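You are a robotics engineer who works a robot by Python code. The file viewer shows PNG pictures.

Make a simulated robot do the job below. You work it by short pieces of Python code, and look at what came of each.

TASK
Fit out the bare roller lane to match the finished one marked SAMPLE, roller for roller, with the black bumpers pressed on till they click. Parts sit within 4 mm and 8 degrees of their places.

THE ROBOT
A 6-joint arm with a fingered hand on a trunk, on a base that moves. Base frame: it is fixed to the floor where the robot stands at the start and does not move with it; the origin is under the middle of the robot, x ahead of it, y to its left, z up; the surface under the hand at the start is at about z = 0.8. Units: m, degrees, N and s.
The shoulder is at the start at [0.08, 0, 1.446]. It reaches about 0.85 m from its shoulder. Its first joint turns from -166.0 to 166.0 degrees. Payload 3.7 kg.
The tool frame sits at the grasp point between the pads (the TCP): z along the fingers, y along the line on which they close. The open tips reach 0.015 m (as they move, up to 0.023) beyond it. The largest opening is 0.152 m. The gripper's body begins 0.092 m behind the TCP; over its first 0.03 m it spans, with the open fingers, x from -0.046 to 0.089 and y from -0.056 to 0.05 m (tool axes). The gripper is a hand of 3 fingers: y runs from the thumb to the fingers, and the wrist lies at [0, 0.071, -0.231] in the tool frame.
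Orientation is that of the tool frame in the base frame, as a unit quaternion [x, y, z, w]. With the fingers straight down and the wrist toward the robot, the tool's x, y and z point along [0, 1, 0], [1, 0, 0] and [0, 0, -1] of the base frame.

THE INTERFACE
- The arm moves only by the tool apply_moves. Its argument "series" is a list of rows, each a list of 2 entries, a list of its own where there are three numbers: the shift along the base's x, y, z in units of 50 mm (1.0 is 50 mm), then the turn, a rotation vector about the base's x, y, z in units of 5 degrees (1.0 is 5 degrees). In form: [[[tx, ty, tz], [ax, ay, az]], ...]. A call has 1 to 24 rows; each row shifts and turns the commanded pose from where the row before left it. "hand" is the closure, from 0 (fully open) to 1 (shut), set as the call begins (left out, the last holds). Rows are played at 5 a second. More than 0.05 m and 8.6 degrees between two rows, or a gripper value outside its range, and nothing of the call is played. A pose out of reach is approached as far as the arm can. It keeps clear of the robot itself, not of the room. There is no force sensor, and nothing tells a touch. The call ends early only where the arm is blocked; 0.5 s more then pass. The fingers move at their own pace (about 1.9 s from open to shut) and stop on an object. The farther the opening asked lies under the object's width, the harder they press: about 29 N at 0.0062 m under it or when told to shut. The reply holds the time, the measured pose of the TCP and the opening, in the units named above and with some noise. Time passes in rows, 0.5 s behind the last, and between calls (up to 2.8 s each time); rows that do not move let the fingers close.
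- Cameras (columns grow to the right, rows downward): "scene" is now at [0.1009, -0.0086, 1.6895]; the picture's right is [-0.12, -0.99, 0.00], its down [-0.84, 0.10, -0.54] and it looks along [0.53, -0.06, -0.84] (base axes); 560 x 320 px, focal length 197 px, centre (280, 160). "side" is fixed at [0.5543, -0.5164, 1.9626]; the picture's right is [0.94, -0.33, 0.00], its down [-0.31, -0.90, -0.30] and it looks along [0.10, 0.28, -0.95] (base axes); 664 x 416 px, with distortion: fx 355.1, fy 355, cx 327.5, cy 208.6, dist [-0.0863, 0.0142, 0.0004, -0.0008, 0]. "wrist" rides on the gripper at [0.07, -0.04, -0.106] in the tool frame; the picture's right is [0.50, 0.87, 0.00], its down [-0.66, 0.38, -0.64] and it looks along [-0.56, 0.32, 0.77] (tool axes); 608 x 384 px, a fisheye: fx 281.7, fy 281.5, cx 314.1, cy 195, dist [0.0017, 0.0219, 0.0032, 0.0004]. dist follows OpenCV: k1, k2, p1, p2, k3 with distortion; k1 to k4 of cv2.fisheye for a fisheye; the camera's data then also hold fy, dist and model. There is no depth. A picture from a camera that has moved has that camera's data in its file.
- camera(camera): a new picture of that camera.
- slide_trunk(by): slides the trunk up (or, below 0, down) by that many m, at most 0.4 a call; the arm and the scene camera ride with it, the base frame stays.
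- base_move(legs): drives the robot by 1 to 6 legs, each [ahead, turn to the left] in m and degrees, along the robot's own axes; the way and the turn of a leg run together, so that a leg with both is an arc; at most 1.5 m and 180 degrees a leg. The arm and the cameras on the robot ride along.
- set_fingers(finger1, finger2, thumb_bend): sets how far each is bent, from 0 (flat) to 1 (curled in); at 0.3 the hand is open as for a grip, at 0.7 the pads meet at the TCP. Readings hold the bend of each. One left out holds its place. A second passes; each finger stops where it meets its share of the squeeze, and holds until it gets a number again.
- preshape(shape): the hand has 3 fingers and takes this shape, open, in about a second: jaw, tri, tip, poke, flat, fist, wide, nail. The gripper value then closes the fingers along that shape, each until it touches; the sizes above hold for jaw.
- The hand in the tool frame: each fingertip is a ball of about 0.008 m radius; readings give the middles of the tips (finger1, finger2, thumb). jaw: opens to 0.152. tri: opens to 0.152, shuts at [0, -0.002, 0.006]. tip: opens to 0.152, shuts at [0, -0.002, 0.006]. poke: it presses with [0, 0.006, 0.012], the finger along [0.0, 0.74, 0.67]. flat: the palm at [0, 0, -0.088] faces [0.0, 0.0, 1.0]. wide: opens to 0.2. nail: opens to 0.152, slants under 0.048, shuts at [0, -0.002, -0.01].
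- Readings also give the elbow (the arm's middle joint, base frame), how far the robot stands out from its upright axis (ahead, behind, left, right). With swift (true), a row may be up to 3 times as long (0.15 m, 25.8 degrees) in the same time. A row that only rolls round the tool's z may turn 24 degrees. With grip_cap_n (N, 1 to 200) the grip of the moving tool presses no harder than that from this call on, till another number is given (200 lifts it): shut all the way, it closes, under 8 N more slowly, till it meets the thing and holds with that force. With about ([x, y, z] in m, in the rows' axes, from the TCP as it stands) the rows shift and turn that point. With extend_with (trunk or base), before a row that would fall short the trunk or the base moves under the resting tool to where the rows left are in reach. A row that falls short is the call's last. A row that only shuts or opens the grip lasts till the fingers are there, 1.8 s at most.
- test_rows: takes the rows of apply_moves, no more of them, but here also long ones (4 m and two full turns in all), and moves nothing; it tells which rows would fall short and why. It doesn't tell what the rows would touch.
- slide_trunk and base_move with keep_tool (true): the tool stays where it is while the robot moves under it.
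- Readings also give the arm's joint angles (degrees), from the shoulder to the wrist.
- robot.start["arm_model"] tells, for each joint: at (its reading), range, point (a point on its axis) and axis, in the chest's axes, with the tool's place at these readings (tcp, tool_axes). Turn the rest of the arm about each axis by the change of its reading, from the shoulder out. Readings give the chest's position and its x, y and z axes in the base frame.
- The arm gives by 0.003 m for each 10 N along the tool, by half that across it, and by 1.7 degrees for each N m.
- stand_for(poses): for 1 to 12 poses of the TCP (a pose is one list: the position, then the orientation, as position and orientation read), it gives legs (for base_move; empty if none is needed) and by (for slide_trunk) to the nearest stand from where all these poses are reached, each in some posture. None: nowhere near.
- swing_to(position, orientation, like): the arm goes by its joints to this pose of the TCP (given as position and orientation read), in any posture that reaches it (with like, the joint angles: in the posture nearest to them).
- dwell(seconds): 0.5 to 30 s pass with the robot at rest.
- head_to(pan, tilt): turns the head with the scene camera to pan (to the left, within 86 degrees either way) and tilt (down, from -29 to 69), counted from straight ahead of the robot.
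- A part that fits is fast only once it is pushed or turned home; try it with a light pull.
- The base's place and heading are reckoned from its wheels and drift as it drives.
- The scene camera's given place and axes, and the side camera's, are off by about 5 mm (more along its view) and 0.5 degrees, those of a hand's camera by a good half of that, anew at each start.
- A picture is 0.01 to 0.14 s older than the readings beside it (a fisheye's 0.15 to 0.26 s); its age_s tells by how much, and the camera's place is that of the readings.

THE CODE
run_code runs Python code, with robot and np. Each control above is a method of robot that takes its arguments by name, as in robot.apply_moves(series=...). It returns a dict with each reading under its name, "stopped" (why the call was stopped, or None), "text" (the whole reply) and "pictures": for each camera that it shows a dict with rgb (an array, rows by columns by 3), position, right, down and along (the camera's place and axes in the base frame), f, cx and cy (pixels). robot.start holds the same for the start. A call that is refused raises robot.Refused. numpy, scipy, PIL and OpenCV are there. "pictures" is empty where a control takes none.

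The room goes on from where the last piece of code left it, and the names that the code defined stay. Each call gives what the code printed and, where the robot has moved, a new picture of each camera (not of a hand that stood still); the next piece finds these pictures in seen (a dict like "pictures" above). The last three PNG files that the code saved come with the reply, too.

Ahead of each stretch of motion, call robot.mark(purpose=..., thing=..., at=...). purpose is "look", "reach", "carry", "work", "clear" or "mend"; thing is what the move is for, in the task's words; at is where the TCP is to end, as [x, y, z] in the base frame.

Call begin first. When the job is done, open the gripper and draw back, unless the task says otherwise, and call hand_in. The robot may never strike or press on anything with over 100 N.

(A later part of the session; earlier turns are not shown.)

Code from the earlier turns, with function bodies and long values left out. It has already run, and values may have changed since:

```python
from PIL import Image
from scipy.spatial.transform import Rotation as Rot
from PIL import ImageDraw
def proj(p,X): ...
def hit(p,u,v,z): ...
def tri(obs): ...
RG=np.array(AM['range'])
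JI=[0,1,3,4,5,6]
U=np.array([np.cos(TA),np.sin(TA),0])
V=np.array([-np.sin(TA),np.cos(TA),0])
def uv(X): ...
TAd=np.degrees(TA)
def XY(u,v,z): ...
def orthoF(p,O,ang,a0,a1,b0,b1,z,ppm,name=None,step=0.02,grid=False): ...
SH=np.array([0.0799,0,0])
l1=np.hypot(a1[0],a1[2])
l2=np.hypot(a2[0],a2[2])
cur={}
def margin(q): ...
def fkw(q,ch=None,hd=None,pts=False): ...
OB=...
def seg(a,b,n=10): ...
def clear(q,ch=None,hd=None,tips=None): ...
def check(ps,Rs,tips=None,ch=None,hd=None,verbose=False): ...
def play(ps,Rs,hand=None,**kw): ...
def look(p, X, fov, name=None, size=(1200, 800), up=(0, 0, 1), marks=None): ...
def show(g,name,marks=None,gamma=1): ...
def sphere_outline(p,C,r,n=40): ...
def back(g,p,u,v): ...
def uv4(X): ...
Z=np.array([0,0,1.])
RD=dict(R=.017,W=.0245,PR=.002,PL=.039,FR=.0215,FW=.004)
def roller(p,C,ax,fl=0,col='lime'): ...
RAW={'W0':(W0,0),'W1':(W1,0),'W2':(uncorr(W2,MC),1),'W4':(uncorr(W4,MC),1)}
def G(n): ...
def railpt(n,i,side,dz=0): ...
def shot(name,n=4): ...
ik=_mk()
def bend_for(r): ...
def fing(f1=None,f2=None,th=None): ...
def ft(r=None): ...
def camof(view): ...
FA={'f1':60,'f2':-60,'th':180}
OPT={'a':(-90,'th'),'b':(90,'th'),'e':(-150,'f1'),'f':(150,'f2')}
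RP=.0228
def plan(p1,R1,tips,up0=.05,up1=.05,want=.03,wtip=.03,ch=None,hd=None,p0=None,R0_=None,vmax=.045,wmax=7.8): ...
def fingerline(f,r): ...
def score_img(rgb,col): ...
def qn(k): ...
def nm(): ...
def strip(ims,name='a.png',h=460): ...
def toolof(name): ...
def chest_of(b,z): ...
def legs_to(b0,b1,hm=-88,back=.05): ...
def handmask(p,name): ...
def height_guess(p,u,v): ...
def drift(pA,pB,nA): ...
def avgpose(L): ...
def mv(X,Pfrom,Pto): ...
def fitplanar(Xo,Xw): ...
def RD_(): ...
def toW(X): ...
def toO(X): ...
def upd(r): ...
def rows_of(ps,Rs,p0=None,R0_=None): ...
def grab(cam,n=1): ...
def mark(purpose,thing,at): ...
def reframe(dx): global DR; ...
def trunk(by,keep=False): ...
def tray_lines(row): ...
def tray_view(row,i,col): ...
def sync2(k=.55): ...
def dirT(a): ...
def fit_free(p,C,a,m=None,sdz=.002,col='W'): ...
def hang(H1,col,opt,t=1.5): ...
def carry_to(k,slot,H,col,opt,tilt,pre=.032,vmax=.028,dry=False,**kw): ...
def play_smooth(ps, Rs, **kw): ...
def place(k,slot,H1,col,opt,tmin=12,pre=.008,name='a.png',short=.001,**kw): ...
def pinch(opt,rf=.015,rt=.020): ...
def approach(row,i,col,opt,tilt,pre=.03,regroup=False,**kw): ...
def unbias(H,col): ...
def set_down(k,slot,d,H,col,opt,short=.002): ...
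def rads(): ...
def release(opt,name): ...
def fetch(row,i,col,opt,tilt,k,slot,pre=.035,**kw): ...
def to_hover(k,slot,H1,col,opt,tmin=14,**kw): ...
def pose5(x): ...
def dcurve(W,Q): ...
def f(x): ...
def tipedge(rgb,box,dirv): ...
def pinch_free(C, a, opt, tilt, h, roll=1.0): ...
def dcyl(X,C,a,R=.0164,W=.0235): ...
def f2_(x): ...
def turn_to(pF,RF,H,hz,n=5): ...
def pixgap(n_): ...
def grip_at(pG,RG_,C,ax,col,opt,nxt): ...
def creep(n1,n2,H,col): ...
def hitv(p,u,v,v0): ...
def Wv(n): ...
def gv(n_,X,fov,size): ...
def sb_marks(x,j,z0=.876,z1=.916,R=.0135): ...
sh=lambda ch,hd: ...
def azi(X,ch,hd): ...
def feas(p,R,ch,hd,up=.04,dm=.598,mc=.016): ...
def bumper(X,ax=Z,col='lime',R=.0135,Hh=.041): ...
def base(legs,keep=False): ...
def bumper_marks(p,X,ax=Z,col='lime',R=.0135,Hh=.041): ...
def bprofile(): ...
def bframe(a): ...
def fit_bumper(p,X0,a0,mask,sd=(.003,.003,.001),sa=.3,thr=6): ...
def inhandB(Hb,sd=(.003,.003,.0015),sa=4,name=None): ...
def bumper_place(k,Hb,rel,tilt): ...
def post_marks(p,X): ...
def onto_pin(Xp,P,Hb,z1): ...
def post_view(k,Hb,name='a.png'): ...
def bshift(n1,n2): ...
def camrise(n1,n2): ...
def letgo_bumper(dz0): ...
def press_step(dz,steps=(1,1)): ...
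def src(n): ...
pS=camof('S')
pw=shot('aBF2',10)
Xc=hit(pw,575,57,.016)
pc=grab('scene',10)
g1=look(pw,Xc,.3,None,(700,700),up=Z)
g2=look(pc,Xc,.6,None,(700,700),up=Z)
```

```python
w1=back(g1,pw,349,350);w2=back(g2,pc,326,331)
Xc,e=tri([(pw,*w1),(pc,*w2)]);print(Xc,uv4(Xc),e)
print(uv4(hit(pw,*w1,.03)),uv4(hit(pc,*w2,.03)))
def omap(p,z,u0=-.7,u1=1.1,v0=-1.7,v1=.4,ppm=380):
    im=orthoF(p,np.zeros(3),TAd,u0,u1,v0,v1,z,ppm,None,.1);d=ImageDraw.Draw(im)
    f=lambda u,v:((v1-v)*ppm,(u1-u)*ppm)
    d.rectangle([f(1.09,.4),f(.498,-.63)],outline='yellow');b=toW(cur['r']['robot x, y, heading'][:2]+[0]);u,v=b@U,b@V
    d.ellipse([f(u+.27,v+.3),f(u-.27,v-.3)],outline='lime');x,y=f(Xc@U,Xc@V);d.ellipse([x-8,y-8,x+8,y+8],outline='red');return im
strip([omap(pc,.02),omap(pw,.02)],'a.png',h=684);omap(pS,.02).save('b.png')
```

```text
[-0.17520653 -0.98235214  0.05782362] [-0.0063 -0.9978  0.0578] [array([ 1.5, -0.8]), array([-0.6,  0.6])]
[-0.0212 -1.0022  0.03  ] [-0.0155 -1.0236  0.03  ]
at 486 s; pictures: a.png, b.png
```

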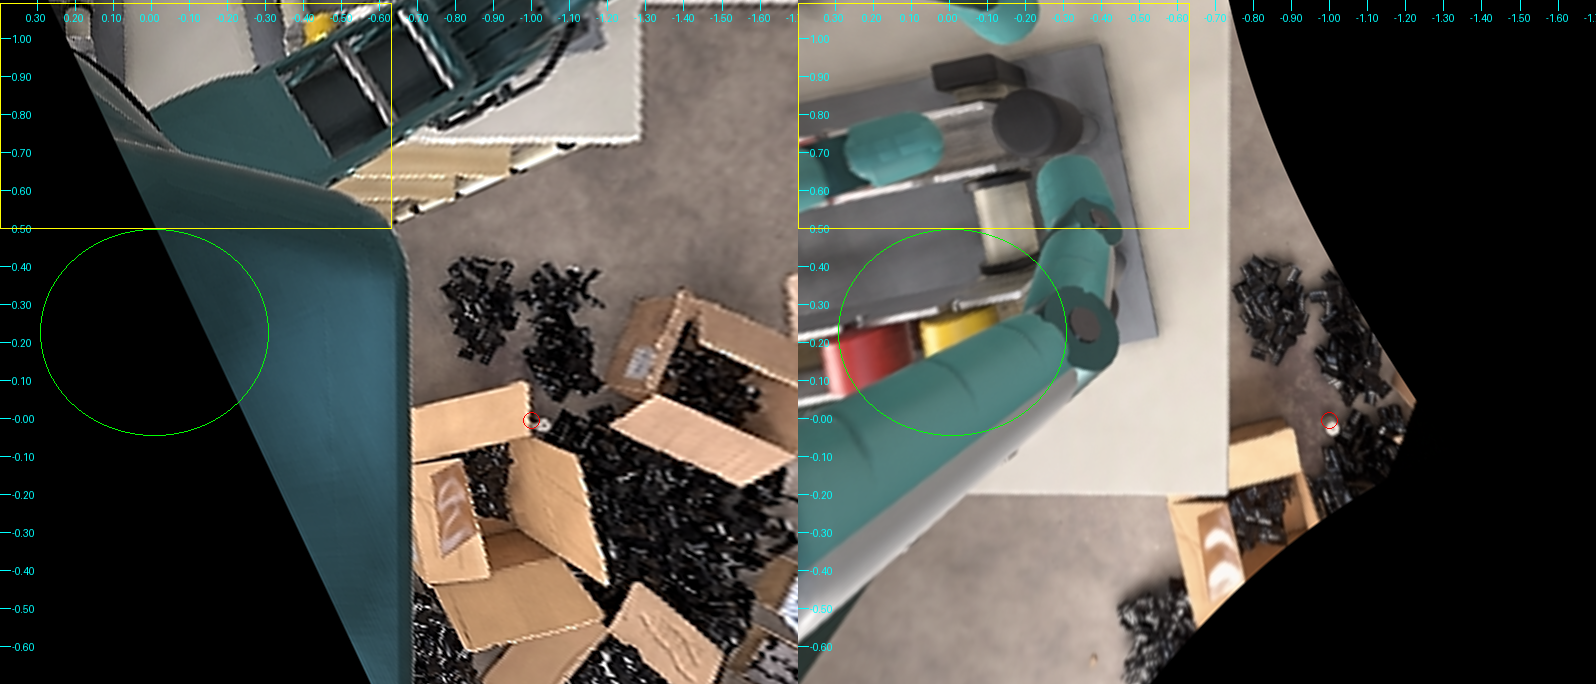

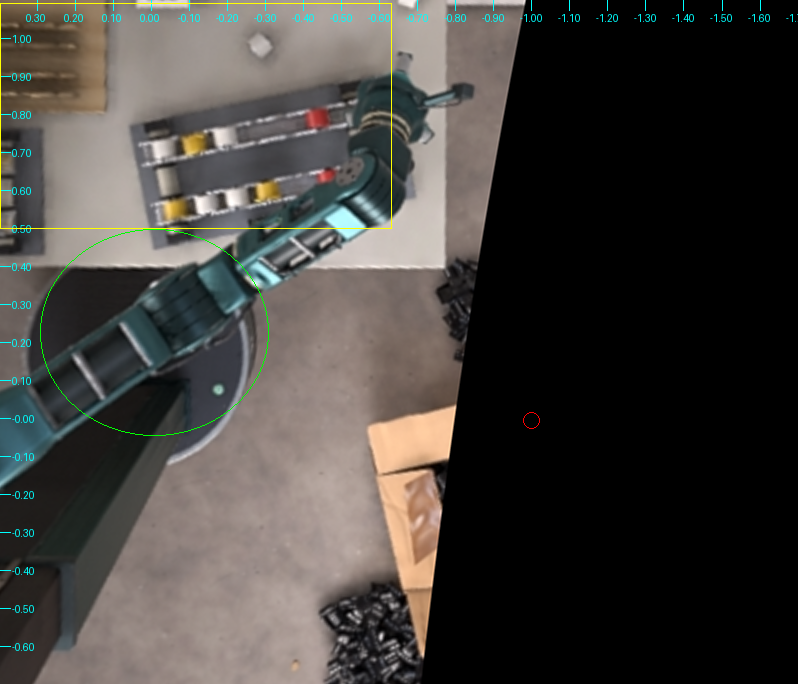

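```python
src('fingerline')
for r_ in(.084,.05,.03,.02): 
    X_,rad_=fingerline('th',r_);print(r_,(np.array(X_)[::3]*1e3).round().tolist(),np.round(rad_[::3],4))
D0=XY(1.089,-.101,.815)
pS['rgb']=grab('side',10)['rgb']
c0=XY(1.0,-.16,.83)
def box(u0,u1,v0,v1,z0,z1,col='lime'):
    o=[np.array([XY(u0,v0,z),XY(u1,v0,z),XY(u1,v1,z),XY(u0,v1,z),XY(u0,v0,z)]) for z in(z0,z1)]+[np.array([XY(u,v,z0),XY(u,v,z1)]) for u in(u0,u1) for v in(v0,v1)]
    return [(x,col) for x in o]
gS=look(pS,c0,.36,None,(800,800),up=U);gC=look(pc,c0,.36,None,(800,800),up=Z)
strip([show(gS,None,[],.8),show(gC,None,[],.8)],'a.png',h=800)
print([n for n in RAW])
```

```text
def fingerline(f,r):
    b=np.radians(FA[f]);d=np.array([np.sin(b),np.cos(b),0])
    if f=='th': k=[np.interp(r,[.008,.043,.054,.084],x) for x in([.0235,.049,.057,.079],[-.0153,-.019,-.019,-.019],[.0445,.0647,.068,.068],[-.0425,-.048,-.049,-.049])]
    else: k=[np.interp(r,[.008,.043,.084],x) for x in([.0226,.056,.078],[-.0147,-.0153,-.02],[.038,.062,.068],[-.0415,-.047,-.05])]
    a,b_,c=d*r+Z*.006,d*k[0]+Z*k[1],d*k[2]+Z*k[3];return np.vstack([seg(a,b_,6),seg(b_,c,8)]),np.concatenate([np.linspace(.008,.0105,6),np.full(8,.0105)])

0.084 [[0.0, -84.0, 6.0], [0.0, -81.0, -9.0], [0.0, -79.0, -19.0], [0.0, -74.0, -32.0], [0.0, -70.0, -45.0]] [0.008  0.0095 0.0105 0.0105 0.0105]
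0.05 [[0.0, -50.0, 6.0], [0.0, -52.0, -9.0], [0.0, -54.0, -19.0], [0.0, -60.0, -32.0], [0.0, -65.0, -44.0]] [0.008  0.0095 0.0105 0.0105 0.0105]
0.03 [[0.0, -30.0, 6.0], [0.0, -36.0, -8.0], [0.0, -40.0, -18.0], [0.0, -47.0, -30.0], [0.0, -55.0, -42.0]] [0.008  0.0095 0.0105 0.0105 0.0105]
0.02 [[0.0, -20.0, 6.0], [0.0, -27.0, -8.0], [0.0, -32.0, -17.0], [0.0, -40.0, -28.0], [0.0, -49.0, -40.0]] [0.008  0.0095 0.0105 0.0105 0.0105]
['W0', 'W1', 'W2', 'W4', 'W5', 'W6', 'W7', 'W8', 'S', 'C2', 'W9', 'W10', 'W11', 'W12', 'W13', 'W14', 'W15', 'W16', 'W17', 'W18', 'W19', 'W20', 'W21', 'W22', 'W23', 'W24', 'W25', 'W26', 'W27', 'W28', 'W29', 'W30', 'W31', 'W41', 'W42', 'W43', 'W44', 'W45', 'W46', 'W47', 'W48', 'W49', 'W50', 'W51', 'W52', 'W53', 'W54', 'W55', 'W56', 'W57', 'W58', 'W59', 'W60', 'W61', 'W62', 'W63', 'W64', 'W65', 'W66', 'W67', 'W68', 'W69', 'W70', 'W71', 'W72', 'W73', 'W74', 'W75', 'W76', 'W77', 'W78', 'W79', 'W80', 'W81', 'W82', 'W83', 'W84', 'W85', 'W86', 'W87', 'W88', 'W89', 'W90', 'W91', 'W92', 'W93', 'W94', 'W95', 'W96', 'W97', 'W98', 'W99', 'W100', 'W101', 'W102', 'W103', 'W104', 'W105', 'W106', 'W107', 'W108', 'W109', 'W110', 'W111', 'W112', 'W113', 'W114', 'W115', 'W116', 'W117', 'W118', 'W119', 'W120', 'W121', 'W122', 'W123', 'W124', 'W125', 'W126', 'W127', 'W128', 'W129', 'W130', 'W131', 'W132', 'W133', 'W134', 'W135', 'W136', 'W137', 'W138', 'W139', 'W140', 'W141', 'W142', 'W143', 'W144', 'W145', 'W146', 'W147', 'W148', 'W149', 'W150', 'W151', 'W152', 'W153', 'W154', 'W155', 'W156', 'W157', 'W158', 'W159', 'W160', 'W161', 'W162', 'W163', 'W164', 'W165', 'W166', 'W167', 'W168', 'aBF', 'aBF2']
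at 486 s; pictures: a.png
```

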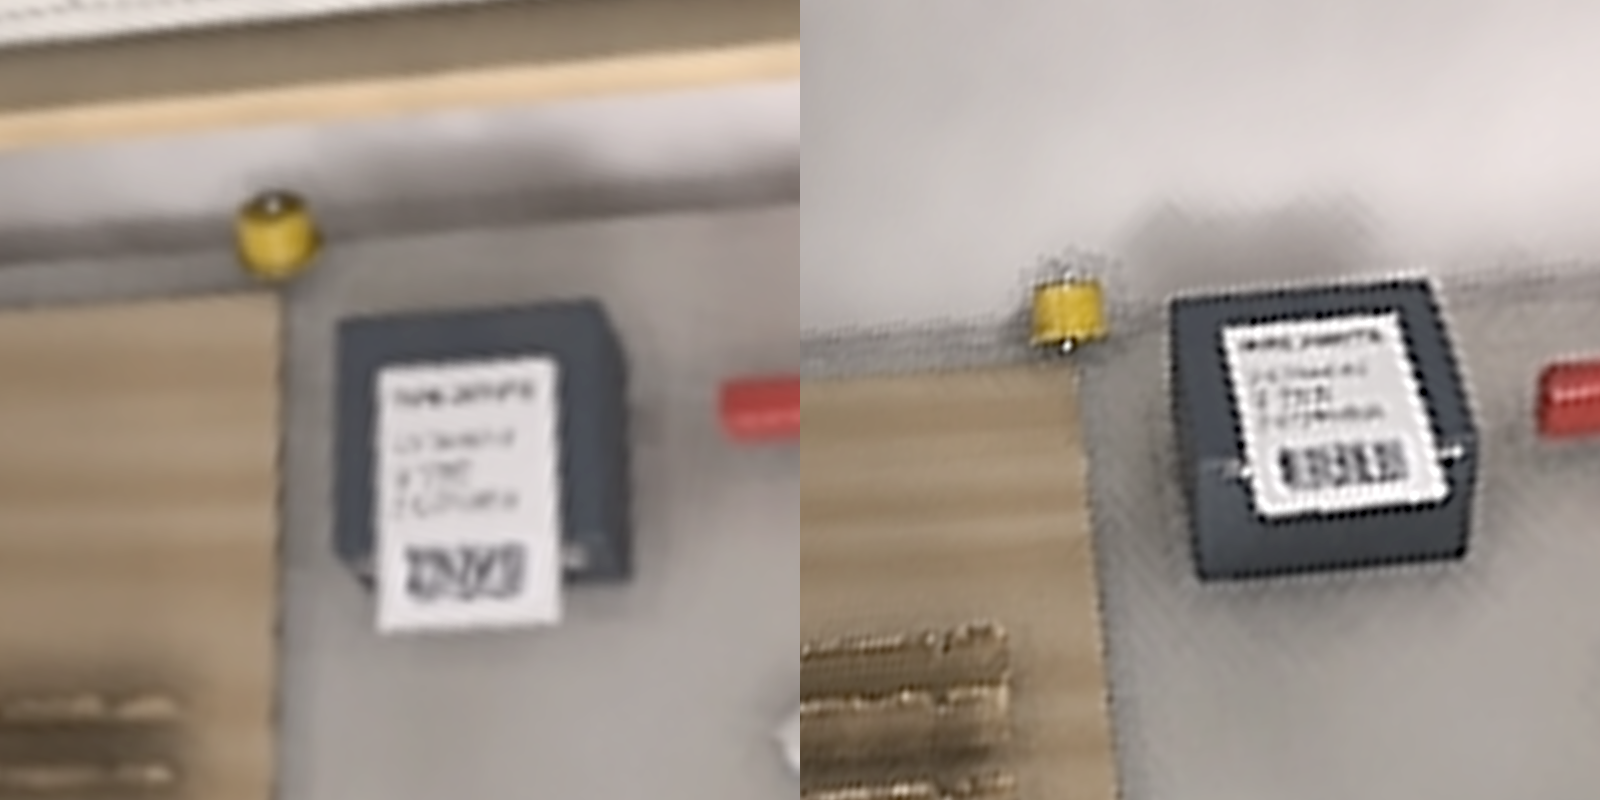

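```python
pairs={'tray':((281,292),(1075-800,366)),'pBL':((337,320),(1171-800,299)),'pBR':((597,300),(1428-800,281)),'pFRlow':((633,578),(1465-800,555)),'labBL':((378,368),(1222-800,327)),'labBR':((553,358),(1397-800,317)),'labFL':((380,631),(1256-800,515)),'labFR':((561,622),(1447-800,499)),'pinTop':((272,205),(1067-800,277)),'handleL':((722,382),(1543-800,370))}
for k,(a_,b_) in pairs.items():
    X_,e=tri([(pS,*back(gS,pS,*a_)),(pc,*back(gC,pc,*b_))]);print(k,uv4(X_),e)
print('pFL low',uv4(hit(pc,*back(gC,pc,1200-800,579),.797)),uv4(hit(pS,*back(gS,pS,360,585),.797)),'pFR low',uv4(hit(pc,*back(gC,pc,665,555),.797)),uv4(hit(pS,*back(gS,pS,633,578),.797)))
# earlier wrist pictures that see the yellow roller
out=[]
for n in list(RAW):
    if n in('S','C2'): continue
    p_=Wv(n);w=proj(p_,D0)
    if 8<w[0]<600 and 8<w[1]<376 and (D0-p_['position'])@p_['along']>0:
        x,y=np.round(w).astype(int);s=score_img(p_['rgb'][y-4:y+5,x-4:x+5],'Y').mean()
        if s>30: out.append((n,round(float(np.linalg.norm(D0-p_['position'])),3),uv(p_['position']).tolist(),round(float(s))))
print(out)
```

```text
tray [ 1.0628 -0.102   0.8047] [array([-0.4,  1.6]), array([-1.9,  0.6])]
pBL [ 1.0224 -0.1458  0.8742] [array([-0.3,  1.3]), array([-1.6,  0.4])]
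pBR [ 1.0221 -0.2611  0.8745] [array([-0.4,  1.4]), array([-1.4,  0.3])]
pFRlow [ 0.916  -0.2629  0.8067] [array([-0.3,  0.9]), array([-0.9,  0.3])]
labBL [ 0.9978 -0.1652  0.877 ] [array([-0.4,  1.4]), array([-1.6,  0.4])]
labBR [ 0.9965 -0.242   0.8766] [array([-0.4,  1.4]), array([-1.5,  0.4])]
labFL [ 0.8817 -0.1655  0.8765] [array([-0.3,  1.2]), array([-1.4,  0.4])]
labFR [ 0.8815 -0.2424  0.8769] [array([-0.4,  1.1]), array([-1.1,  0.3])]
pinTop [ 1.0973 -0.1029  0.8307] [array([-0.2,  1.1]), array([-1.5,  0.4])]
handleL [ 0.9913 -0.3099  0.8435] [array([-0.5,  1.3]), array([-1.2,  0.3])]
pFL low [ 0.9213 -0.1512  0.797 ] [ 0.9237 -0.1338  0.797 ] pFR low [ 0.9227 -0.2681  0.797 ] [ 0.9202 -0.2587  0.797 ]
[]
at 486 s; pictures: none, as the robot has not moved
```

```python
def handpts(rs):
    X=[];rad=[];tag=[]
    for f,r in zip(('f1','f2','th'),rs):
        b=np.radians(FA[f]);d=np.array([np.sin(b),np.cos(b),0]);x,rr=fingerline(f,r)
        pr=seg(x[-1],d*.034-Z*.098,7);X+=[x,pr];rad+=[rr,np.full(7,.0125)];tag+=[f]*(len(x)+7)
    t=np.linspace(0,2*np.pi,12,endpoint=False)
    for z in(-.107,-.127): X.append(np.c_[.035*np.cos(t),.035*np.sin(t),np.full(12,z)]);rad.append(np.full(12,.016));tag+=['palm']*12
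    X.append(seg(np.array([0,.008,-.15]),np.array([0,.0707,-.2306]),5));rad.append(np.array([.046,.046,.048,.05,.052]));tag+=['wrist']*5
    X.append(np.array([[.073,-.042,-.112],[.05,-.029,-.125]]));rad.append(np.array([.023,.015]));tag+=['cam']*2
    return np.vstack(X),np.concatenate(rad),np.array(tag)
X_,rad_,tag_=handpts(rads());P_,R_=toolof('aBF2');XW=P_+X_@R_.T
mk=lambda p,sel:[(sphere_outline(p,x,r),'red') for x,r,t in zip(XW,rad_,tag_) if t in sel]
gS=look(pS,P_+Z*.1,.36,None,(700,700),up=U)
big=dict(pw);im=show(pw,None,mk(pw,('f1','f2','th'))).resize((1108,700),Image.BICUBIC)
strip([im,show(gS,None,mk(pS,('f1','f2','th','palm','wrist','cam')),.8)],'a.png',h=700)
```

```text
at 486 s; pictures: a.png
```

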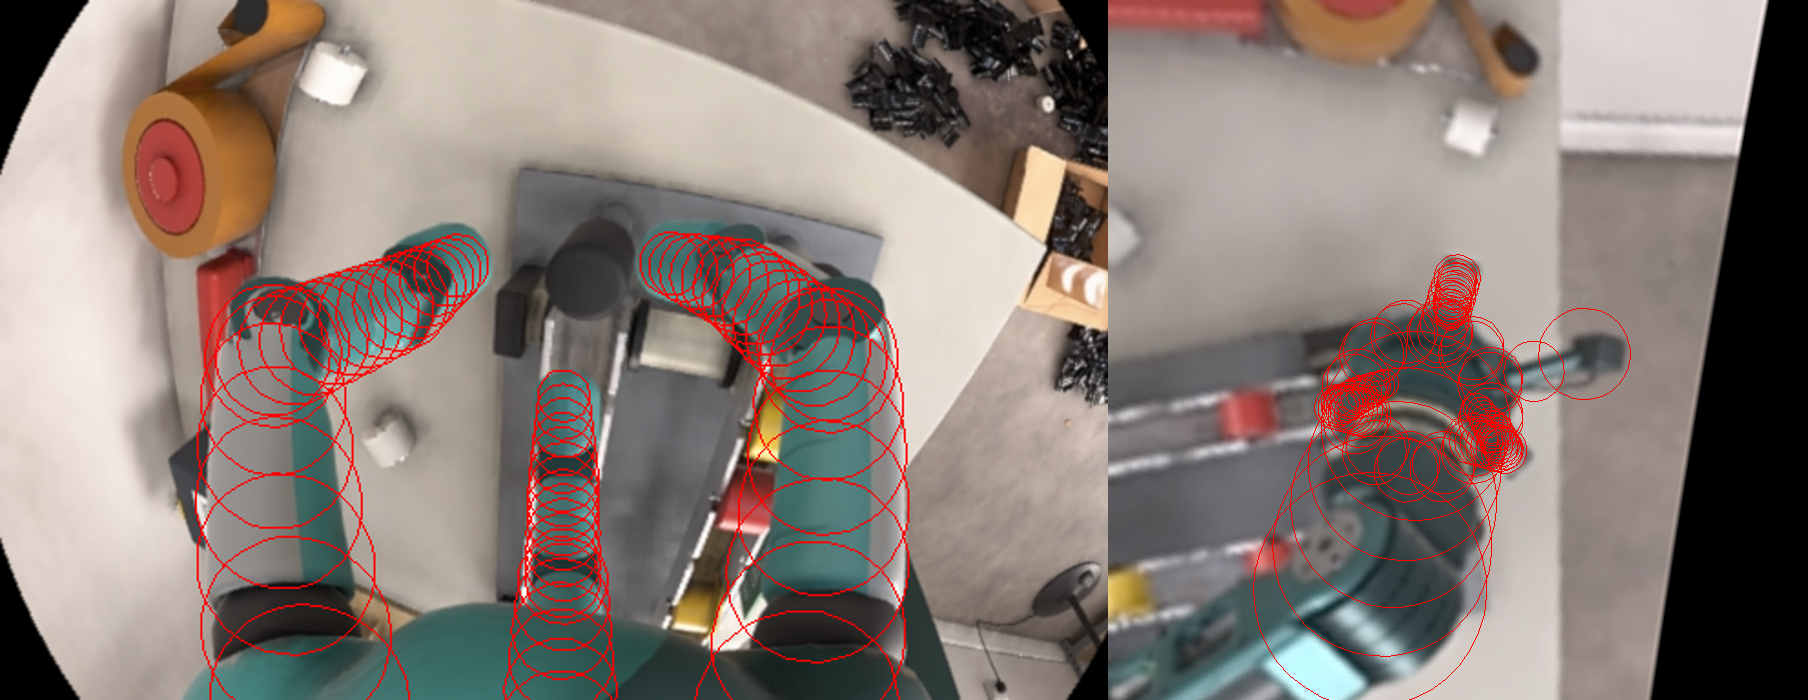

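```python
aD=U*np.cos(np.radians(50))+Z*np.sin(np.radians(50));D0=XY(1.089,-.101,.816)
g1=look(pS,D0,.12,None,(600,600),up=U);g2=look(pc,D0,.12,None,(600,600),up=Z)
edge=[(seg(XY(1.09,-.2,.797),XY(1.09,0,.797),20),'cyan'),(seg(XY(1.109,-.2,.797),XY(1.109,0,.797),20),'red')]
strip([show(g1,None,roller(pS,D0,aD,-1)+edge,.8),show(g2,None,roller(pc,D0,aD,-1)+edge,.8)],'a.png',h=600)
# wall: foot of the skirting in side and scene pictures
g3=look(pS,XY(1.1,-.85,0.05),.5,None,(600,600),up=U);g4=look(pc,XY(1.1,-1.6,0.05),1.4,None,(600,600),up=Z)
wl=[(seg(XY(1.109,-2.5,z),XY(1.109,-.6,z),40),'red') for z in(0,)]
strip([show(g3,None,wl,.8),show(g4,None,wl,.8)],'b.png',h=600)
```

```text
at 486 s; pictures: a.png, b.png
```

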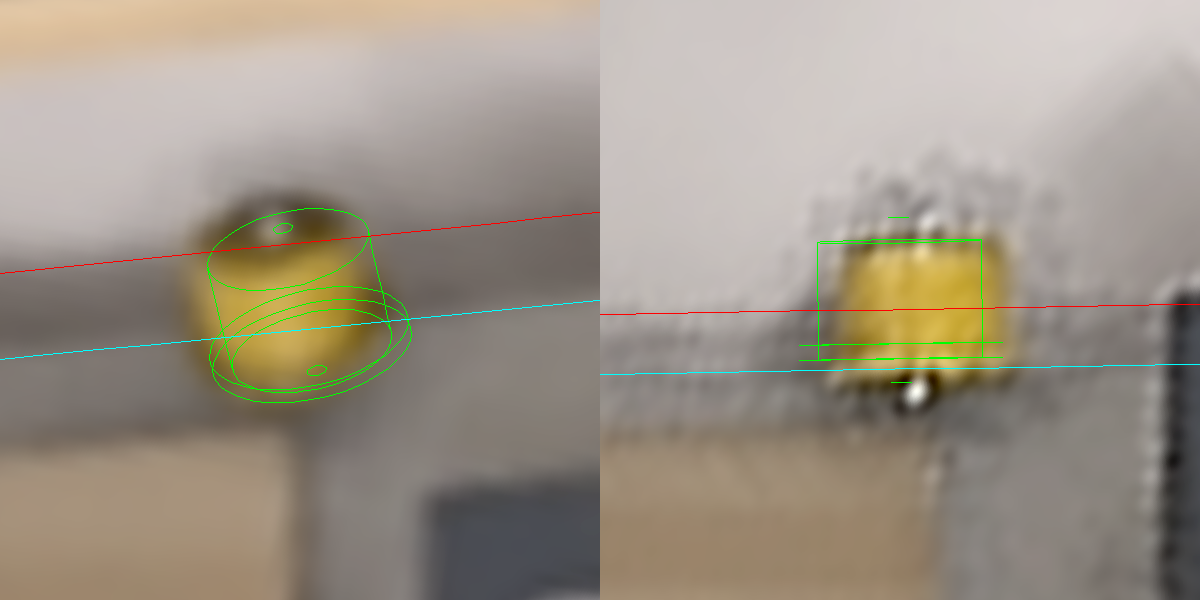

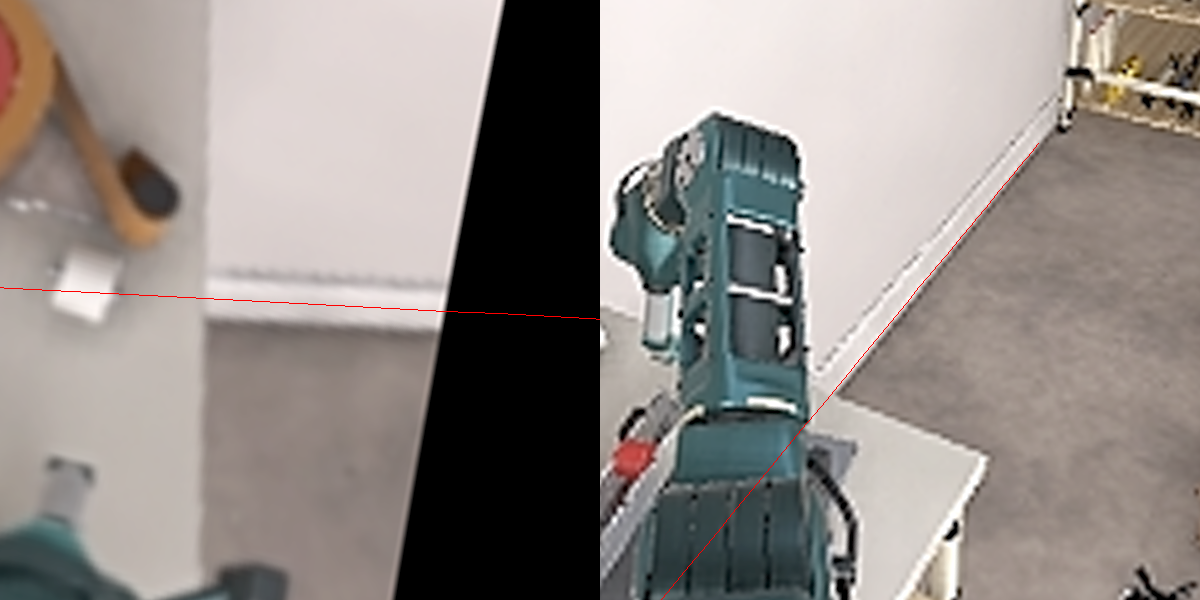

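```python
OBF={'table':(.498,1.09,-.63,.5,.7,.797),'wall':(1.108,1.3,-2,2,0,3),'tray':(.733,1.064,-.101,.39,.79,.807),'ribs':(.755,.875,-.06,.347,.79,.83),
 'printer':(.92,1.023,-.262,-.142,.79,.876),'label':(.88,1.0,-.243,-.163,.87,.879),'shelf':OB['shelf']}
def dboxes(X,B):
    B=np.array(B);t=np.stack([X@U,X@V,X[...,2]],-1)[...,None,:];e=np.maximum(B[:,0::2]-t,t-B[:,1::2]);return np.linalg.norm(np.maximum(e,0),axis=-1)+np.minimum(e.max(-1),0)
def fdir(f): b=np.radians(FA[f]);return np.array([np.sin(b),np.cos(b),0])
def tread_pose(C,a,third,e,phi,skew=0,s=.003,deep=.001,side=1):
    zt=dirT(phi)*np.cos(np.radians(e))-Z*np.sin(np.radians(e));up=a-zt*(a@zt);up/=np.linalg.norm(up);up=Rot.from_rotvec(zt*np.radians(skew)).apply(up)*side
    d=fdir(third);R=np.c_[up,np.cross(zt,up),zt]@np.c_[d,np.cross(Z,d),Z].T
    w=zt-a*(a@zt);w/=np.linalg.norm(w);M=C+a*s+w*deep
    return M-R@(-d*.0282/2+Z*.006),R
def handclear(p,R,rs,boxes=OBF):
    X,rad,tag=handpts(rs);D=dboxes(p+X@R.T,list(boxes.values()))-rad[:,None];o={}
    for j,n in enumerate(boxes): i=D[:,j].argmin();o[n]=(round(D[i,j]*1e3,1),str(tag[i]))
    return o
def droll(X,C,a,fl=-1):
    d=X-C;ax=d@a;rd=np.linalg.norm(d-np.outer(ax,a),axis=1);f=lambda c,hw,r:np.hypot(np.maximum(abs(ax-c)-hw,0),np.maximum(rd-r,0))
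    o=np.minimum(f(0,.01175,.0164),f(0,.0165,.002))
    return np.minimum(o,f(fl*.01025,.0015,.02035)) if fl else o
res=[]
for third in FA:
  for e in range(15,56,4):
    for phi in range(-44,13,4):
      for skew in(-8,0,8):
        p_,R_=tread_pose(D0,aD,third,e,phi,skew)
        # third finger: as far closed as it can be without touching the roller
        r3=next((r for r in np.arange(.008,.04,.001) if (droll(p_+fingerline(third,r)[0]@R_.T,D0,aD)-fingerline(third,r)[1]).min()>.001),.04)
        hc=handclear(p_,R_,[r3 if f==third else .034 for f in FA]);m=min(v[0] for v in hc.values())
        if m<-3: continue
        for cz in(.94,.98,1.02,1.06):
            ch=np.r_[cur['ch'][:2],cz];q,d=ik(p_,R_,ch,cur['hd'])
            if q is None or d>.6: continue
            c=clear(q,ch,cur['hd']);res.append((m,third,e,phi,skew,round(r3*1e3),cz,round(d,3),round(margin(q),1),round(min(c['upper'][0],c['fore'][0]),3),min(c['upper'],c['fore'])[1],q[JI].round().tolist(),min(hc.items(),key=lambda kv:kv[1][0])))
print(len(res))
for third in FA:
    rr=sorted([r for r in res if r[1]==third and r[9]>-.03 and r[8]>-25],key=lambda r:-r[0]);print(third,len(rr))
    for r in rr[:14]: print(r)
```

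```text
12
f1 12
(np.float64(-0.8), 'f1', 23, -20, 8, 9, 0.94, np.float64(0.59), np.float64(38.8), -0.024, 'sample', [8.0, 74.0, 41.0, 25.0, -71.0, 49.0], ('wall', (np.float64(-0.8), 'f1')))
(np.float64(-0.8), 'f1', 23, -20, 8, 9, 0.98, np.float64(0.59), np.float64(38.8), -0.016, 'sample', [8.0, 70.0, 41.0, 25.0, -67.0, 47.0], ('wall', (np.float64(-0.8), 'f1')))
(np.float64(-0.8), 'f1', 23, -20, 8, 9, 1.02, np.float64(0.593), np.float64(36.5), -0.005, 'sample', [8.0, 68.0, 39.0, 26.0, -63.0, 45.0], ('wall', (np.float64(-0.8), 'f1')))
(np.float64(-0.8), 'f1', 23, -20, 8, 9, 1.06, np.float64(0.598), np.float64(31.3), 0.0, 'printer', [8.0, 66.0, 33.0, 28.0, -57.0, 41.0], ('wall', (np.float64(-0.8), 'f1')))
(np.float64(-1.8), 'f1', 23, -24, 8, 9, 0.94, np.float64(0.592), np.float64(37.6), -0.029, 'sample', [6.0, 75.0, 40.0, 20.0, -70.0, 52.0], ('tray', (np.float64(-1.8), 'th')))
(np.float64(-1.8), 'f1', 23, -24, 8, 9, 0.98, np.float64(0.592), np.float64(37.7), -0.021, 'sample', [6.0, 71.0, 40.0, 20.0, -66.0, 51.0], ('tray', (np.float64(-1.8), 'th')))
(np.float64(-1.8), 'f1', 23, -24, 8, 9, 1.02, np.float64(0.594), np.float64(35.5), -0.012, 'sample', [6.0, 68.0, 38.0, 21.0, -62.0, 49.0], ('tray', (np.float64(-1.8), 'th')))
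(np.float64(-1.8), 'f1', 23, -24, 8, 9, 1.06, np.float64(0.599), np.float64(30.2), 0.01, 'sample', [6.0, 67.0, 32.0, 23.0, -55.0, 46.0], ('tray', (np.float64(-1.8), 'th')))
(np.float64(-2.9), 'f1', 23, -16, 8, 9, 0.94, np.float64(0.591), np.float64(38.6), -0.02, 'sample', [9.0, 74.0, 41.0, 30.0, -72.0, 46.0], ('printer', (np.float64(-2.9), 'f2')))
(np.float64(-2.9), 'f1', 23, -16, 8, 9, 0.98, np.float64(0.591), np.float64(38.5), -0.011, 'sample', [9.0, 70.0, 40.0, 30.0, -68.0, 43.0], ('printer', (np.float64(-2.9), 'f2')))
(np.float64(-2.9), 'f1', 23, -16, 8, 9, 1.02, np.float64(0.593), np.float64(36.0), -0.01, 'printer', [9.0, 68.0, 38.0, 32.0, -64.0, 41.0], ('printer', (np.float64(-2.9), 'f2')))
(np.float64(-2.9), 'f1', 23, -16, 8, 9, 1.06, np.float64(0.599), np.float64(30.4), -0.01, 'printer', [9.0, 66.0, 32.0, 34.0, -58.0, 36.0], ('printer', (np.float64(-2.9), 'f2')))
f2 0
th 0
at 486 s; pictures: none, as the robot has not moved
```

```python
def handpts2(rs,curl=None,third=None):
    X,rad,tag=handpts(rs)
    if curl is not None:
        i=np.where(tag==third)[0];d=fdir(third);k=[d*r+Z*z for r,z in curl]
        X[i]=np.vstack([seg(k[0],k[1],6),seg(k[1],k[2],8),seg(k[2],d*.034-Z*.098,7)])
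    return X,rad,tag
CURL=[(.008,-.008),(.031,-.02),(.043,-.046)]
OBA={k:v for k,v in OB.items() if k not in('printer','tray','tray2','table','wall','sample')};OBA.update(OBF);OBA['sample']=(.505,.71,0,.41,.79,.815);OBA['sample2']=(.55,.68,.025,.41,.79,.897)
def armclear(q,ch,hd):
    p,R,L=fkw(q,ch,hd,True);X=np.vstack([seg(L[1],L[2],12),seg(L[2],L[4],12)]);D=dboxes(X,list(OBA.values()))-np.r_[[.062]*12,[.052]*12][:,None];j=D.min(0).argmin();return D.min(),list(OBA)[j]
def evalD(x,third,C,a,side=1,ropen=.034,verbose=False,curl=CURL):
    e,phi,skew,s,deep,cz=x;p_,R_=tread_pose(C,a,third,e,phi,skew,s*1e-3,deep*1e-3,side);ch=np.r_[cur['ch'][:2],cz*1e-2]
    X,rad,tag=handpts2([ropen]*3,curl,third);XW=p_+X@R_.T;D=dboxes(XW,list(OBF.values()))-rad[:,None];k=tag==third
    dr=(droll(XW[k],C,a)-rad[k]).min();q,d=ik(p_,R_,ch,cur['hd'])
    if q is None: return 50+d*1000 if not verbose else print('no ik',d)
    ac,an=armclear(q,ch,cur['hd']);big=np.isin(tag,['palm','wrist','cam'])
    m=min(D[~big].min(),D[big].min()-.004,dr+.002,ac-.008,(.6-d)*2+.003,(margin(q)-3)*.002)
    if verbose: print(third,np.round(x,1),'m %.1f'%(m*1e3),{n:(round(D[:,j].min()*1e3,1),str(tag[D[:,j].argmin()])) for j,n in enumerate(OBF) if D[:,j].min()<.02},'third-roller %.1f'%(dr*1e3),'arm %.3f'%ac,an,'d %.3f'%d,q[JI].round())
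    return -m*1e3
from scipy.optimize import differential_evolution as DE
for third in FA:
    r=DE(evalD,[(10,60),(-50,20),(-8,8),(-1,6),(-2,2),(92,112)],args=(third,D0,aD),popsize=10,maxiter=35,seed=1,polish=False);evalD(r.x,third,D0,aD,verbose=True)
```

```text
f1 [ 27.5 -23.5   7.7   1.   -2.  100.8] m 3.1 {'table': (np.float64(8.1), 'th'), 'wall': (np.float64(3.1), 'th'), 'tray': (np.float64(3.1), 'th'), 'printer': (np.float64(3.2), 'f2')} third-roller 1.1 arm 0.024 sample2 d 0.600 [  7.  74.  31.  22. -65.  50.]
f2 [30.3  1.1 -7.8  5.9  0.7 96.5] m -11.2 {'table': (np.float64(-0.5), 'cam'), 'wall': (np.float64(4.1), 'f2'), 'tray': (np.float64(-6.2), 'cam'), 'printer': (np.float64(-11.0), 'th'), 'label': (np.float64(13.7), 'palm')} third-roller 5.4 arm 0.015 sample2 d 0.606 [  3.  83.  19. -38. -64. -46.]
th [ 31.7 -16.9  -2.1   5.8   0.5 109.7] m 0.6 {'table': (np.float64(7.5), 'f2'), 'wall': (np.float64(0.6), 'th'), 'tray': (np.float64(2.7), 'f2'), 'ribs': (np.float64(15.4), 'wrist'), 'printer': (np.float64(0.6), 'f1')} third-roller 6.3 arm 0.009 sample2 d 0.601 [   4.   58.   30. -155.  -11.  -36.]
at 486 s; pictures: none, as the robot has not moved
```

```python
pG,RGr=tread_pose(D0,aD,'f1',27.5,-22,6,.001,-.002);zt=RGr[:,2];print(uv4(pG),uv(zt))
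for bk,upz in((.07,.02),(.09,.03),(.11,.04),(.13,.04)):
    S1=pG-zt*bk+Z*upz;print('standoff',uv(S1),{k:v for k,v in handclear(S1,RGr,[.01,.036,.036]).items() if v[0]<60})
    for cz in(1.2226,1.15,1.08,1.01):
        ch=np.r_[cur['ch'][:2],cz];q,d=ik(S1,RGr,ch,cur['hd'])
        print('  ',cz,round(d,3),None if q is None else (q[JI].round(),round(margin(q),1),armclear(q,ch,cur['hd'])))
```

```text
[ 1.09   -0.0989  0.8331] [ 0.822 -0.332 -0.462]
standoff [ 1.032 -0.076  0.885] {'table': (np.float64(58.0), 'th'), 'wall': (np.float64(57.9), 'f1'), 'tray': (np.float64(48.0), 'th'), 'printer': (np.float64(21.6), 'f2'), 'label': (np.float64(42.6), 'f2')}
   1.2226 0.573 (array([  5.,  48.,  52.,  23., -61.,  47.]), np.float64(50.5), (np.float64(0.06824682370389926), 'ssign'))
   1.15 0.553 (array([  5.,  50.,  63.,  21., -73.,  52.]), np.float64(42.0), (np.float64(0.024519381339947993), 'sample2'))
   1.08 0.542 (array([  5.,  56.,  68.,  20., -82.,  56.]), np.float64(32.6), (np.float64(0.0021511910818005353), 'sample2'))
   1.01 0.54 (array([  5.,  63.,  68.,  20., -90.,  59.]), np.float64(25.2), (np.float64(-0.0036276826061793707), 'sample2'))
standoff [ 1.016 -0.069  0.905] {'printer': (np.float64(32.9), 'f2'), 'label': (np.float64(51.5), 'f2')}
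   1.2226 0.551 (array([  5.,  44.,  64.,  21., -68.,  51.]), np.float64(47.0), (np.float64(0.05598120637836598), 'ssign'))
   1.15 0.532 (array([  5.,  48.,  72.,  20., -79.,  55.]), np.float64(35.9), (np.float64(0.015086128407630184), 'sample2'))
   1.08 0.524 (array([  5.,  55.,  75.,  20., -88.,  59.]), np.float64(26.9), (np.float64(-0.0025056440178139877), 'sample2'))
   1.01 0.524 (array([  5.,  62.,  75.,  20., -95.,  61.]), np.float64(19.8), (np.float64(-0.00654202912679356), 'sample2'))
standoff [ 1.    -0.062  0.924] {'printer': (np.float64(49.1), 'f2')}
   1.2226 0.529 (array([  4.,  42.,  73.,  20., -74.,  54.]), np.float64(40.9), (np.float64(0.045643036671450476), 'sample2'))
   1.15 0.512 (array([  4.,  47.,  79.,  19., -85.,  58.]), np.float64(30.2), (np.float64(0.008373817065663203), 'sample2'))
   1.08 0.506 (array([  4.,  54.,  81.,  19., -93.,  61.]), np.float64(21.6), (np.float64(-0.006251715040822399), 'sample2'))
   1.01 0.509 (array([   4.,   62.,   80.,   20., -100.,   63.]), np.float64(14.8), (np.float64(-0.009152489508560062), 'sample2'))
standoff [ 0.983 -0.056  0.933] {}
   1.2226 0.51 (array([  4.,  39.,  80.,  19., -78.,  56.]), np.float64(36.8), (np.float64(0.034915501594782794), 'sample2'))
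   1.15 0.494 (array([  4.,  45.,  85.,  19., -89.,  60.]), np.float64(26.2), (np.float64(0.00045933141809767486), 'sample2'))
   1.08 0.489 (array([  4.,  53.,  87.,  19., -97.,  63.]), np.float64(17.5), (np.float64(-0.010664741944380413), 'sample2'))
   1.01 0.494 (array([   4.,   62.,   85.,   19., -104.,   65.]), np.float64(10.7), (np.float64(-0.012649535538154427), 'sample2'))
at 486 s; pictures: none, as the robot has not moved
```

```python
for bk,upz in((.045,.03),(.035,.04),(.03,.05),(.02,.06),(.015,.08)):
    S1=pG-zt*bk+Z*upz;print('standoff',uv(S1),{k:v for k,v in handclear(S1,RGr,[.01,.036,.036]).items() if v[0]<40})
    for cz in(1.2226,1.13,1.05,1.02):
        ch=np.r_[cur['ch'][:2],cz];q,d=ik(S1,RGr,ch,cur['hd'])
        print('  ',cz,round(d,3),None if q is None else (q[JI].round(),round(margin(q),1),armclear(q,ch,cur['hd'])))
for cz in(1.08,1.06,1.04,1.02,1.0):
    ch=np.r_[cur['ch'][:2],cz];q,d=ik(pG,RGr,ch,cur['hd']);print(cz,round(d,4),None if q is None else (q[JI].round(),armclear(q,ch,cur['hd'])))
g=look(pS,XY(.62,0,.87),.4,None,(700,700),up=U);show(g,'a.png',box(*OBA['sample2'])+box(*OB['ssign'],col='red'),.8)
```

```text
standoff [ 1.053 -0.084  0.884] {'wall': (np.float64(37.3), 'f1'), 'printer': (np.float64(13.3), 'f2'), 'label': (np.float64(36.0), 'f2')}
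   1.2226 0.593 (array([  6.,  54.,  38.,  25., -54.,  43.]), np.float64(36.0), (np.float64(0.09499523810372057), 'ssign'))
   1.13 0.57 (array([  6.,  56.,  54.,  22., -71.,  51.]), np.float64(44.3), (np.float64(0.03581753028836454), 'sample2'))
   1.05 0.561 (array([  6.,  63.,  59.,  21., -81.,  55.]), np.float64(34.3), (np.float64(0.009477504753484828), 'sample2'))
   1.02 0.561 (array([  6.,  66.,  59.,  21., -84.,  56.]), np.float64(31.4), (np.float64(0.006062626841988161), 'sample2'))
standoff [ 1.061 -0.087  0.889] {'wall': (np.float64(29.1), 'f1'), 'printer': (np.float64(10.4), 'f2'), 'label': (np.float64(34.5), 'f2')}
   1.2226 0.6 (array([  6.,  58.,  31.,  27., -52.,  41.]), np.float64(29.4), (np.float64(0.1101236756177095), 'ssign'))
   1.13 0.578 (array([  6.,  59.,  50.,  22., -69.,  50.]), np.float64(45.9), (np.float64(0.04764334457468326), 'sample2'))
   1.05 0.57 (array([  6.,  65.,  54.,  21., -79.,  54.]), np.float64(36.1), (np.float64(0.01728542979420221), 'sample2'))
   1.02 0.57 (array([  6.,  68.,  54.,  21., -82.,  55.]), np.float64(33.3), (np.float64(0.012126521010676877), 'sample2'))
standoff [ 1.065 -0.089  0.897] {'wall': (np.float64(25.0), 'f1'), 'printer': (np.float64(12.2), 'f2'), 'label': (np.float64(35.7), 'f2')}
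   1.2226 0.602 (array([  6.,  60.,  29.,  27., -51.,  40.]), np.float64(27.1), (np.float64(0.1179763575338125), 'ssign'))
   1.13 0.581 (array([  6.,  61.,  48.,  22., -69.,  50.]), np.float64(45.8), (np.float64(0.055465026737792536), 'sample2'))
   1.05 0.574 (array([  6.,  67.,  52.,  21., -78.,  54.]), np.float64(36.6), (np.float64(0.02372176812457444), 'sample2'))
   1.02 0.574 (array([  6.,  70.,  52.,  21., -81.,  55.]), np.float64(33.9), (np.float64(0.01762890106456759), 'sample2'))
standoff [ 1.074 -0.092  0.902] {'wall': (np.float64(16.8), 'f1'), 'printer': (np.float64(15.8), 'f2'), 'label': (np.float64(35.9), 'f2')}
   1.2226 0.608 None
   1.13 0.588 (array([  7.,  64.,  42.,  23., -67.,  48.]), np.float64(40.4), (np.float64(0.07033103668052784), 'sample2'))
   1.05 0.582 (array([  7.,  70.,  47.,  21., -76.,  52.]), np.float64(38.8), (np.float64(0.03554365544335554), 'sample2'))
   1.02 0.583 (array([  7.,  73.,  46.,  21., -79.,  53.]), np.float64(36.3), (np.float64(0.028330229283875172), 'sample2'))
standoff [ 1.078 -0.094  0.92 ] {'wall': (np.float64(12.6), 'f1'), 'printer': (np.float64(30.7), 'f2')}
   1.2226 0.607 None
   1.13 0.59 (array([  7.,  66.,  41.,  23., -68.,  49.]), np.float64(38.8), (np.float64(0.08123647642672935), 'ssign'))
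   1.05 0.587 (array([  7.,  73.,  43.,  22., -76.,  52.]), np.float64(38.9), (np.float64(0.049403170880760114), 'sample2'))
   1.02 0.588 (array([  7.,  76.,  42.,  21., -78.,  53.]), np.float64(36.8), (np.float64(0.04243427042141404), 'sample2'))
1.08 0.6081 None
1.06 0.605 (array([  7.,  72.,  23.,  25., -57.,  43.]), (np.float64(0.056453503241593386), 'sample2'))
1.04 0.6027 (array([  7.,  72.,  27.,  24., -61.,  45.]), (np.float64(0.0414081049166663), 'sample2'))
1.02 0.601 (array([  7.,  73.,  30.,  24., -64.,  47.]), (np.float64(0.03154354152171336), 'sample2'))
1.0 0.5999 (array([  7.,  74.,  31.,  23., -67.,  48.]), (np.float64(0.024557172585791917), 'sample2'))
at 486 s; pictures: a.png
```

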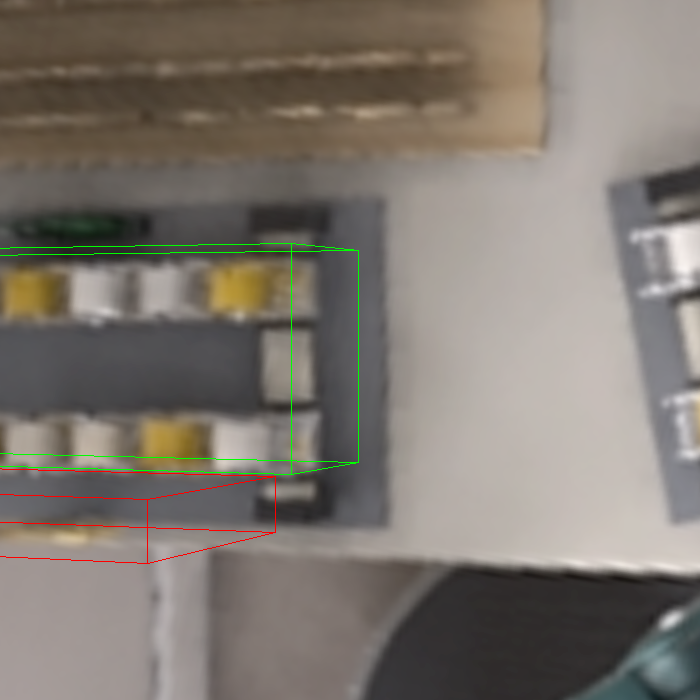

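```python
OB['printer']=OBF['printer'];OB['label']=OBF['label'];OB['tray2']=(.875,1.064,-.101,.39,.79,.808)
OB['sample']=(.52,.70,.008,.41,.79,.886);OB['sample2']=(.55,.68,.028,.41,.79,.897);OB['sampleB']=(.505,.71,-.005,.41,.79,.815)
OBA={k:v for k,v in OB.items() if k not in('tray','tray2','table','wall')};OBA.update(OBF)
S1=pG-zt*.05+Z*.05
mark('mend','yellow roller that rolled to the wall',S1)
r=fing(1.0,bend_for(.036),bend_for(.036));print(r['fingertips'])
```

```text
t 487.0 r [ 8.8 36.9 36.8] z [-13.1   7.4   6.1] bend [0.81, 0.55, 0.55] stopped None
[[-0.0072, -0.0051, -0.0131], [-0.0321, 0.0182, 0.0074], [-0.0004, -0.0368, 0.0061]]
at 487 s; pictures: scene, wrist, side
```

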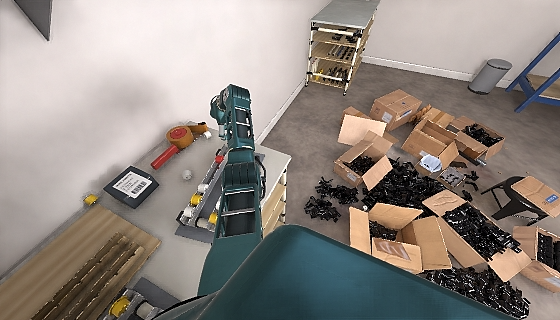

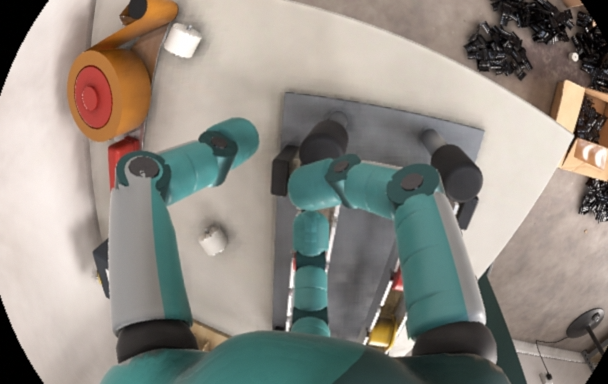

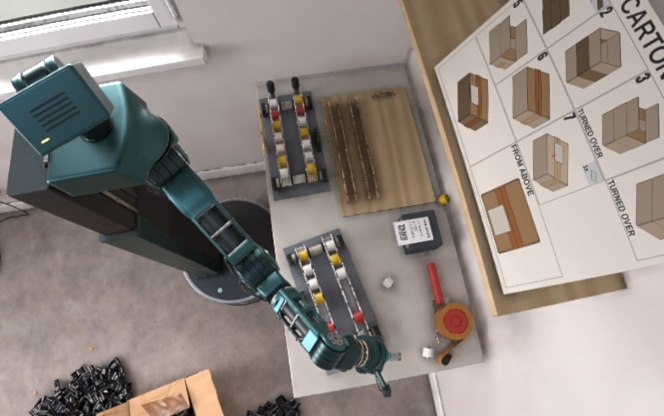

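```python
tipsD=[fdir('f2')*.036+Z*.006,fdir('th')*.036+Z*.006,fdir('f2')*.06-Z*.045,fdir('th')*.06-Z*.045,fdir('f1')*.04-Z*.04,np.array([0,0,-.005])]
ps,Rs,info=plan(S1,RGr,tipsD,up0=.02,up1=.015,want=.035,wtip=.04);print(info)
check(ps,Rs,tipsD)
for P_,R_ in zip(ps,Rs):
    hc=handclear(P_,R_,[.01,.036,.036],OBA);print(uv(P_),min(hc.items(),key=lambda kv:kv[1][0]),ik(P_,R_,cur['ch'],cur['hd'])[0][JI].round(),round(ik(P_,R_,cur['ch'],cur['hd'])[1],3))
```

```text
{'rows': 19, 'arm': np.float64(0.068), 'tip': np.float64(0.041), 'margin': np.float64(37.5), 'zmax': np.float64(0.969), 'q': [6.0, 53.0, 46.0, 24.0, -60.0, 46.0]}
rows 19 margin 38.0 dmax 0.583 jump 6 {'upper': (0.089, 'ssign'), 'fore': (0.094, 'shelf'), 'wrist': (0.085, 'printer'), 'cam': (0.068, 'wall'), 'tips': (0.025, 'printer')} end q [  6.  53.  46.  24. -60.  46.]
[ 0.749 -0.529  0.958] ('bF', (np.float64(27.1), 'f1')) [ 55.  61.  52.  33. -68. 134.] 0.573
[ 0.773 -0.512  0.966] ('bF', (np.float64(37.9), 'f1')) [ 52.  62.  53.  33. -69. 131.] 0.572
[ 0.801 -0.489  0.969] ('bF', (np.float64(58.8), 'f1')) [ 49.  62.  53.  33. -69. 126.] 0.572
[ 0.827 -0.466  0.968] ('lane1', (np.float64(75.5), 'f2')) [ 46.  61.  53.  33. -70. 122.] 0.571
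[ 0.851 -0.443  0.966] ('tape', (np.float64(85.1), 'th')) [ 42.  61.  54.  32. -70. 117.] 0.571
[ 0.874 -0.418  0.963] ('tape', (np.float64(75.8), 'th')) [ 39.  60.  54.  32. -70. 112.] 0.571
[ 0.895 -0.392  0.961] ('tape', (np.float64(69.6), 'f2')) [ 36.  60.  54.  31. -71. 107.] 0.571
[ 0.916 -0.366  0.958] ('tape', (np.float64(56.2), 'f2')) [ 33.  59.  54.  31. -71. 102.] 0.571
[ 0.935 -0.338  0.957] ('tape', (np.float64(47.3), 'f2')) [ 30.  59.  54.  30. -71.  97.] 0.57
[ 0.954 -0.309  0.955] ('tape', (np.float64(44.4), 'f2')) [ 27.  58.  54.  29. -71.  92.] 0.57
[ 0.972 -0.279  0.954] ('tape', (np.float64(44.0), 'f2')) [ 23.  58.  54.  29. -71.  87.] 0.57
[ 0.988 -0.248  0.954] ('label', (np.float64(46.1), 'f2')) [ 20.  58.  54.  28. -71.  82.] 0.571
[ 1.003 -0.216  0.953] ('label', (np.float64(44.3), 'f2')) [ 17.  57.  54.  27. -70.  77.] 0.571
[ 1.017 -0.184  0.952] ('label', (np.float64(44.2), 'f2')) [ 15.  57.  53.  27. -70.  71.] 0.571
[ 1.029 -0.151  0.951] ('label', (np.float64(44.1), 'f2')) [ 12.  56.  53.  26. -69.  66.] 0.572
[ 1.039 -0.12   0.947] ('printer', (np.float64(44.0), 'f2')) [  9.  55.  52.  25. -68.  60.] 0.573
[ 1.047 -0.093  0.938] ('printer', (np.float64(41.8), 'f2')) [  7.  54.  51.  24. -66.  54.] 0.576
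[ 1.05  -0.081  0.919] ('printer', (np.float64(32.4), 'f2')) [  6.  53.  48.  24. -62.  48.] 0.58
[ 1.049 -0.082  0.906] ('printer', (np.float64(22.5), 'f2')) [  6.  53.  46.  24. -60.  46.] 0.583
at 487 s; pictures: none, as the robot has not moved
```

```python
play(ps,Rs);ft();print(cur['r']['fingertips'])
pw=shot('D1',6);g=look(pw,D0,.16,None,(900,760),up=Z)
edge=[(seg(XY(1.09,-.2,.797),XY(1.09,0,.797),20),'cyan'),(seg(XY(1.108,-.2,.797),XY(1.108,0,.797),20),'red')]
strip([show(g,None,[],.8),show(g,None,roller(pw,D0,aD,-1)+edge+box(*OBF['tray'],col='blue')+box(*OBF['printer'],col='blue'),.8)],'a.png',h=700)
```

```text
t 491.2 err [ 2.3  1.3 -1.9] [-0.06 -0.11 -0.01] q [  6.1  52.6  46.5  23.6 -60.1  45.9] chest [ 0.21867333 -0.04589648  1.2226    ] bend [1.0, 0.55, 0.56] open 0.0372
t 491.2 r [21.7 36.9 27.4] z [-46.9   7.4  -1. ] bend [1.0, 0.55, 0.56] stopped None
[[-0.0185, -0.0114, -0.0469], [-0.0321, 0.0182, 0.0074], [-0.0002, -0.0274, -0.001]]
at 491 s; pictures: scene, wrist, side, a.png
```

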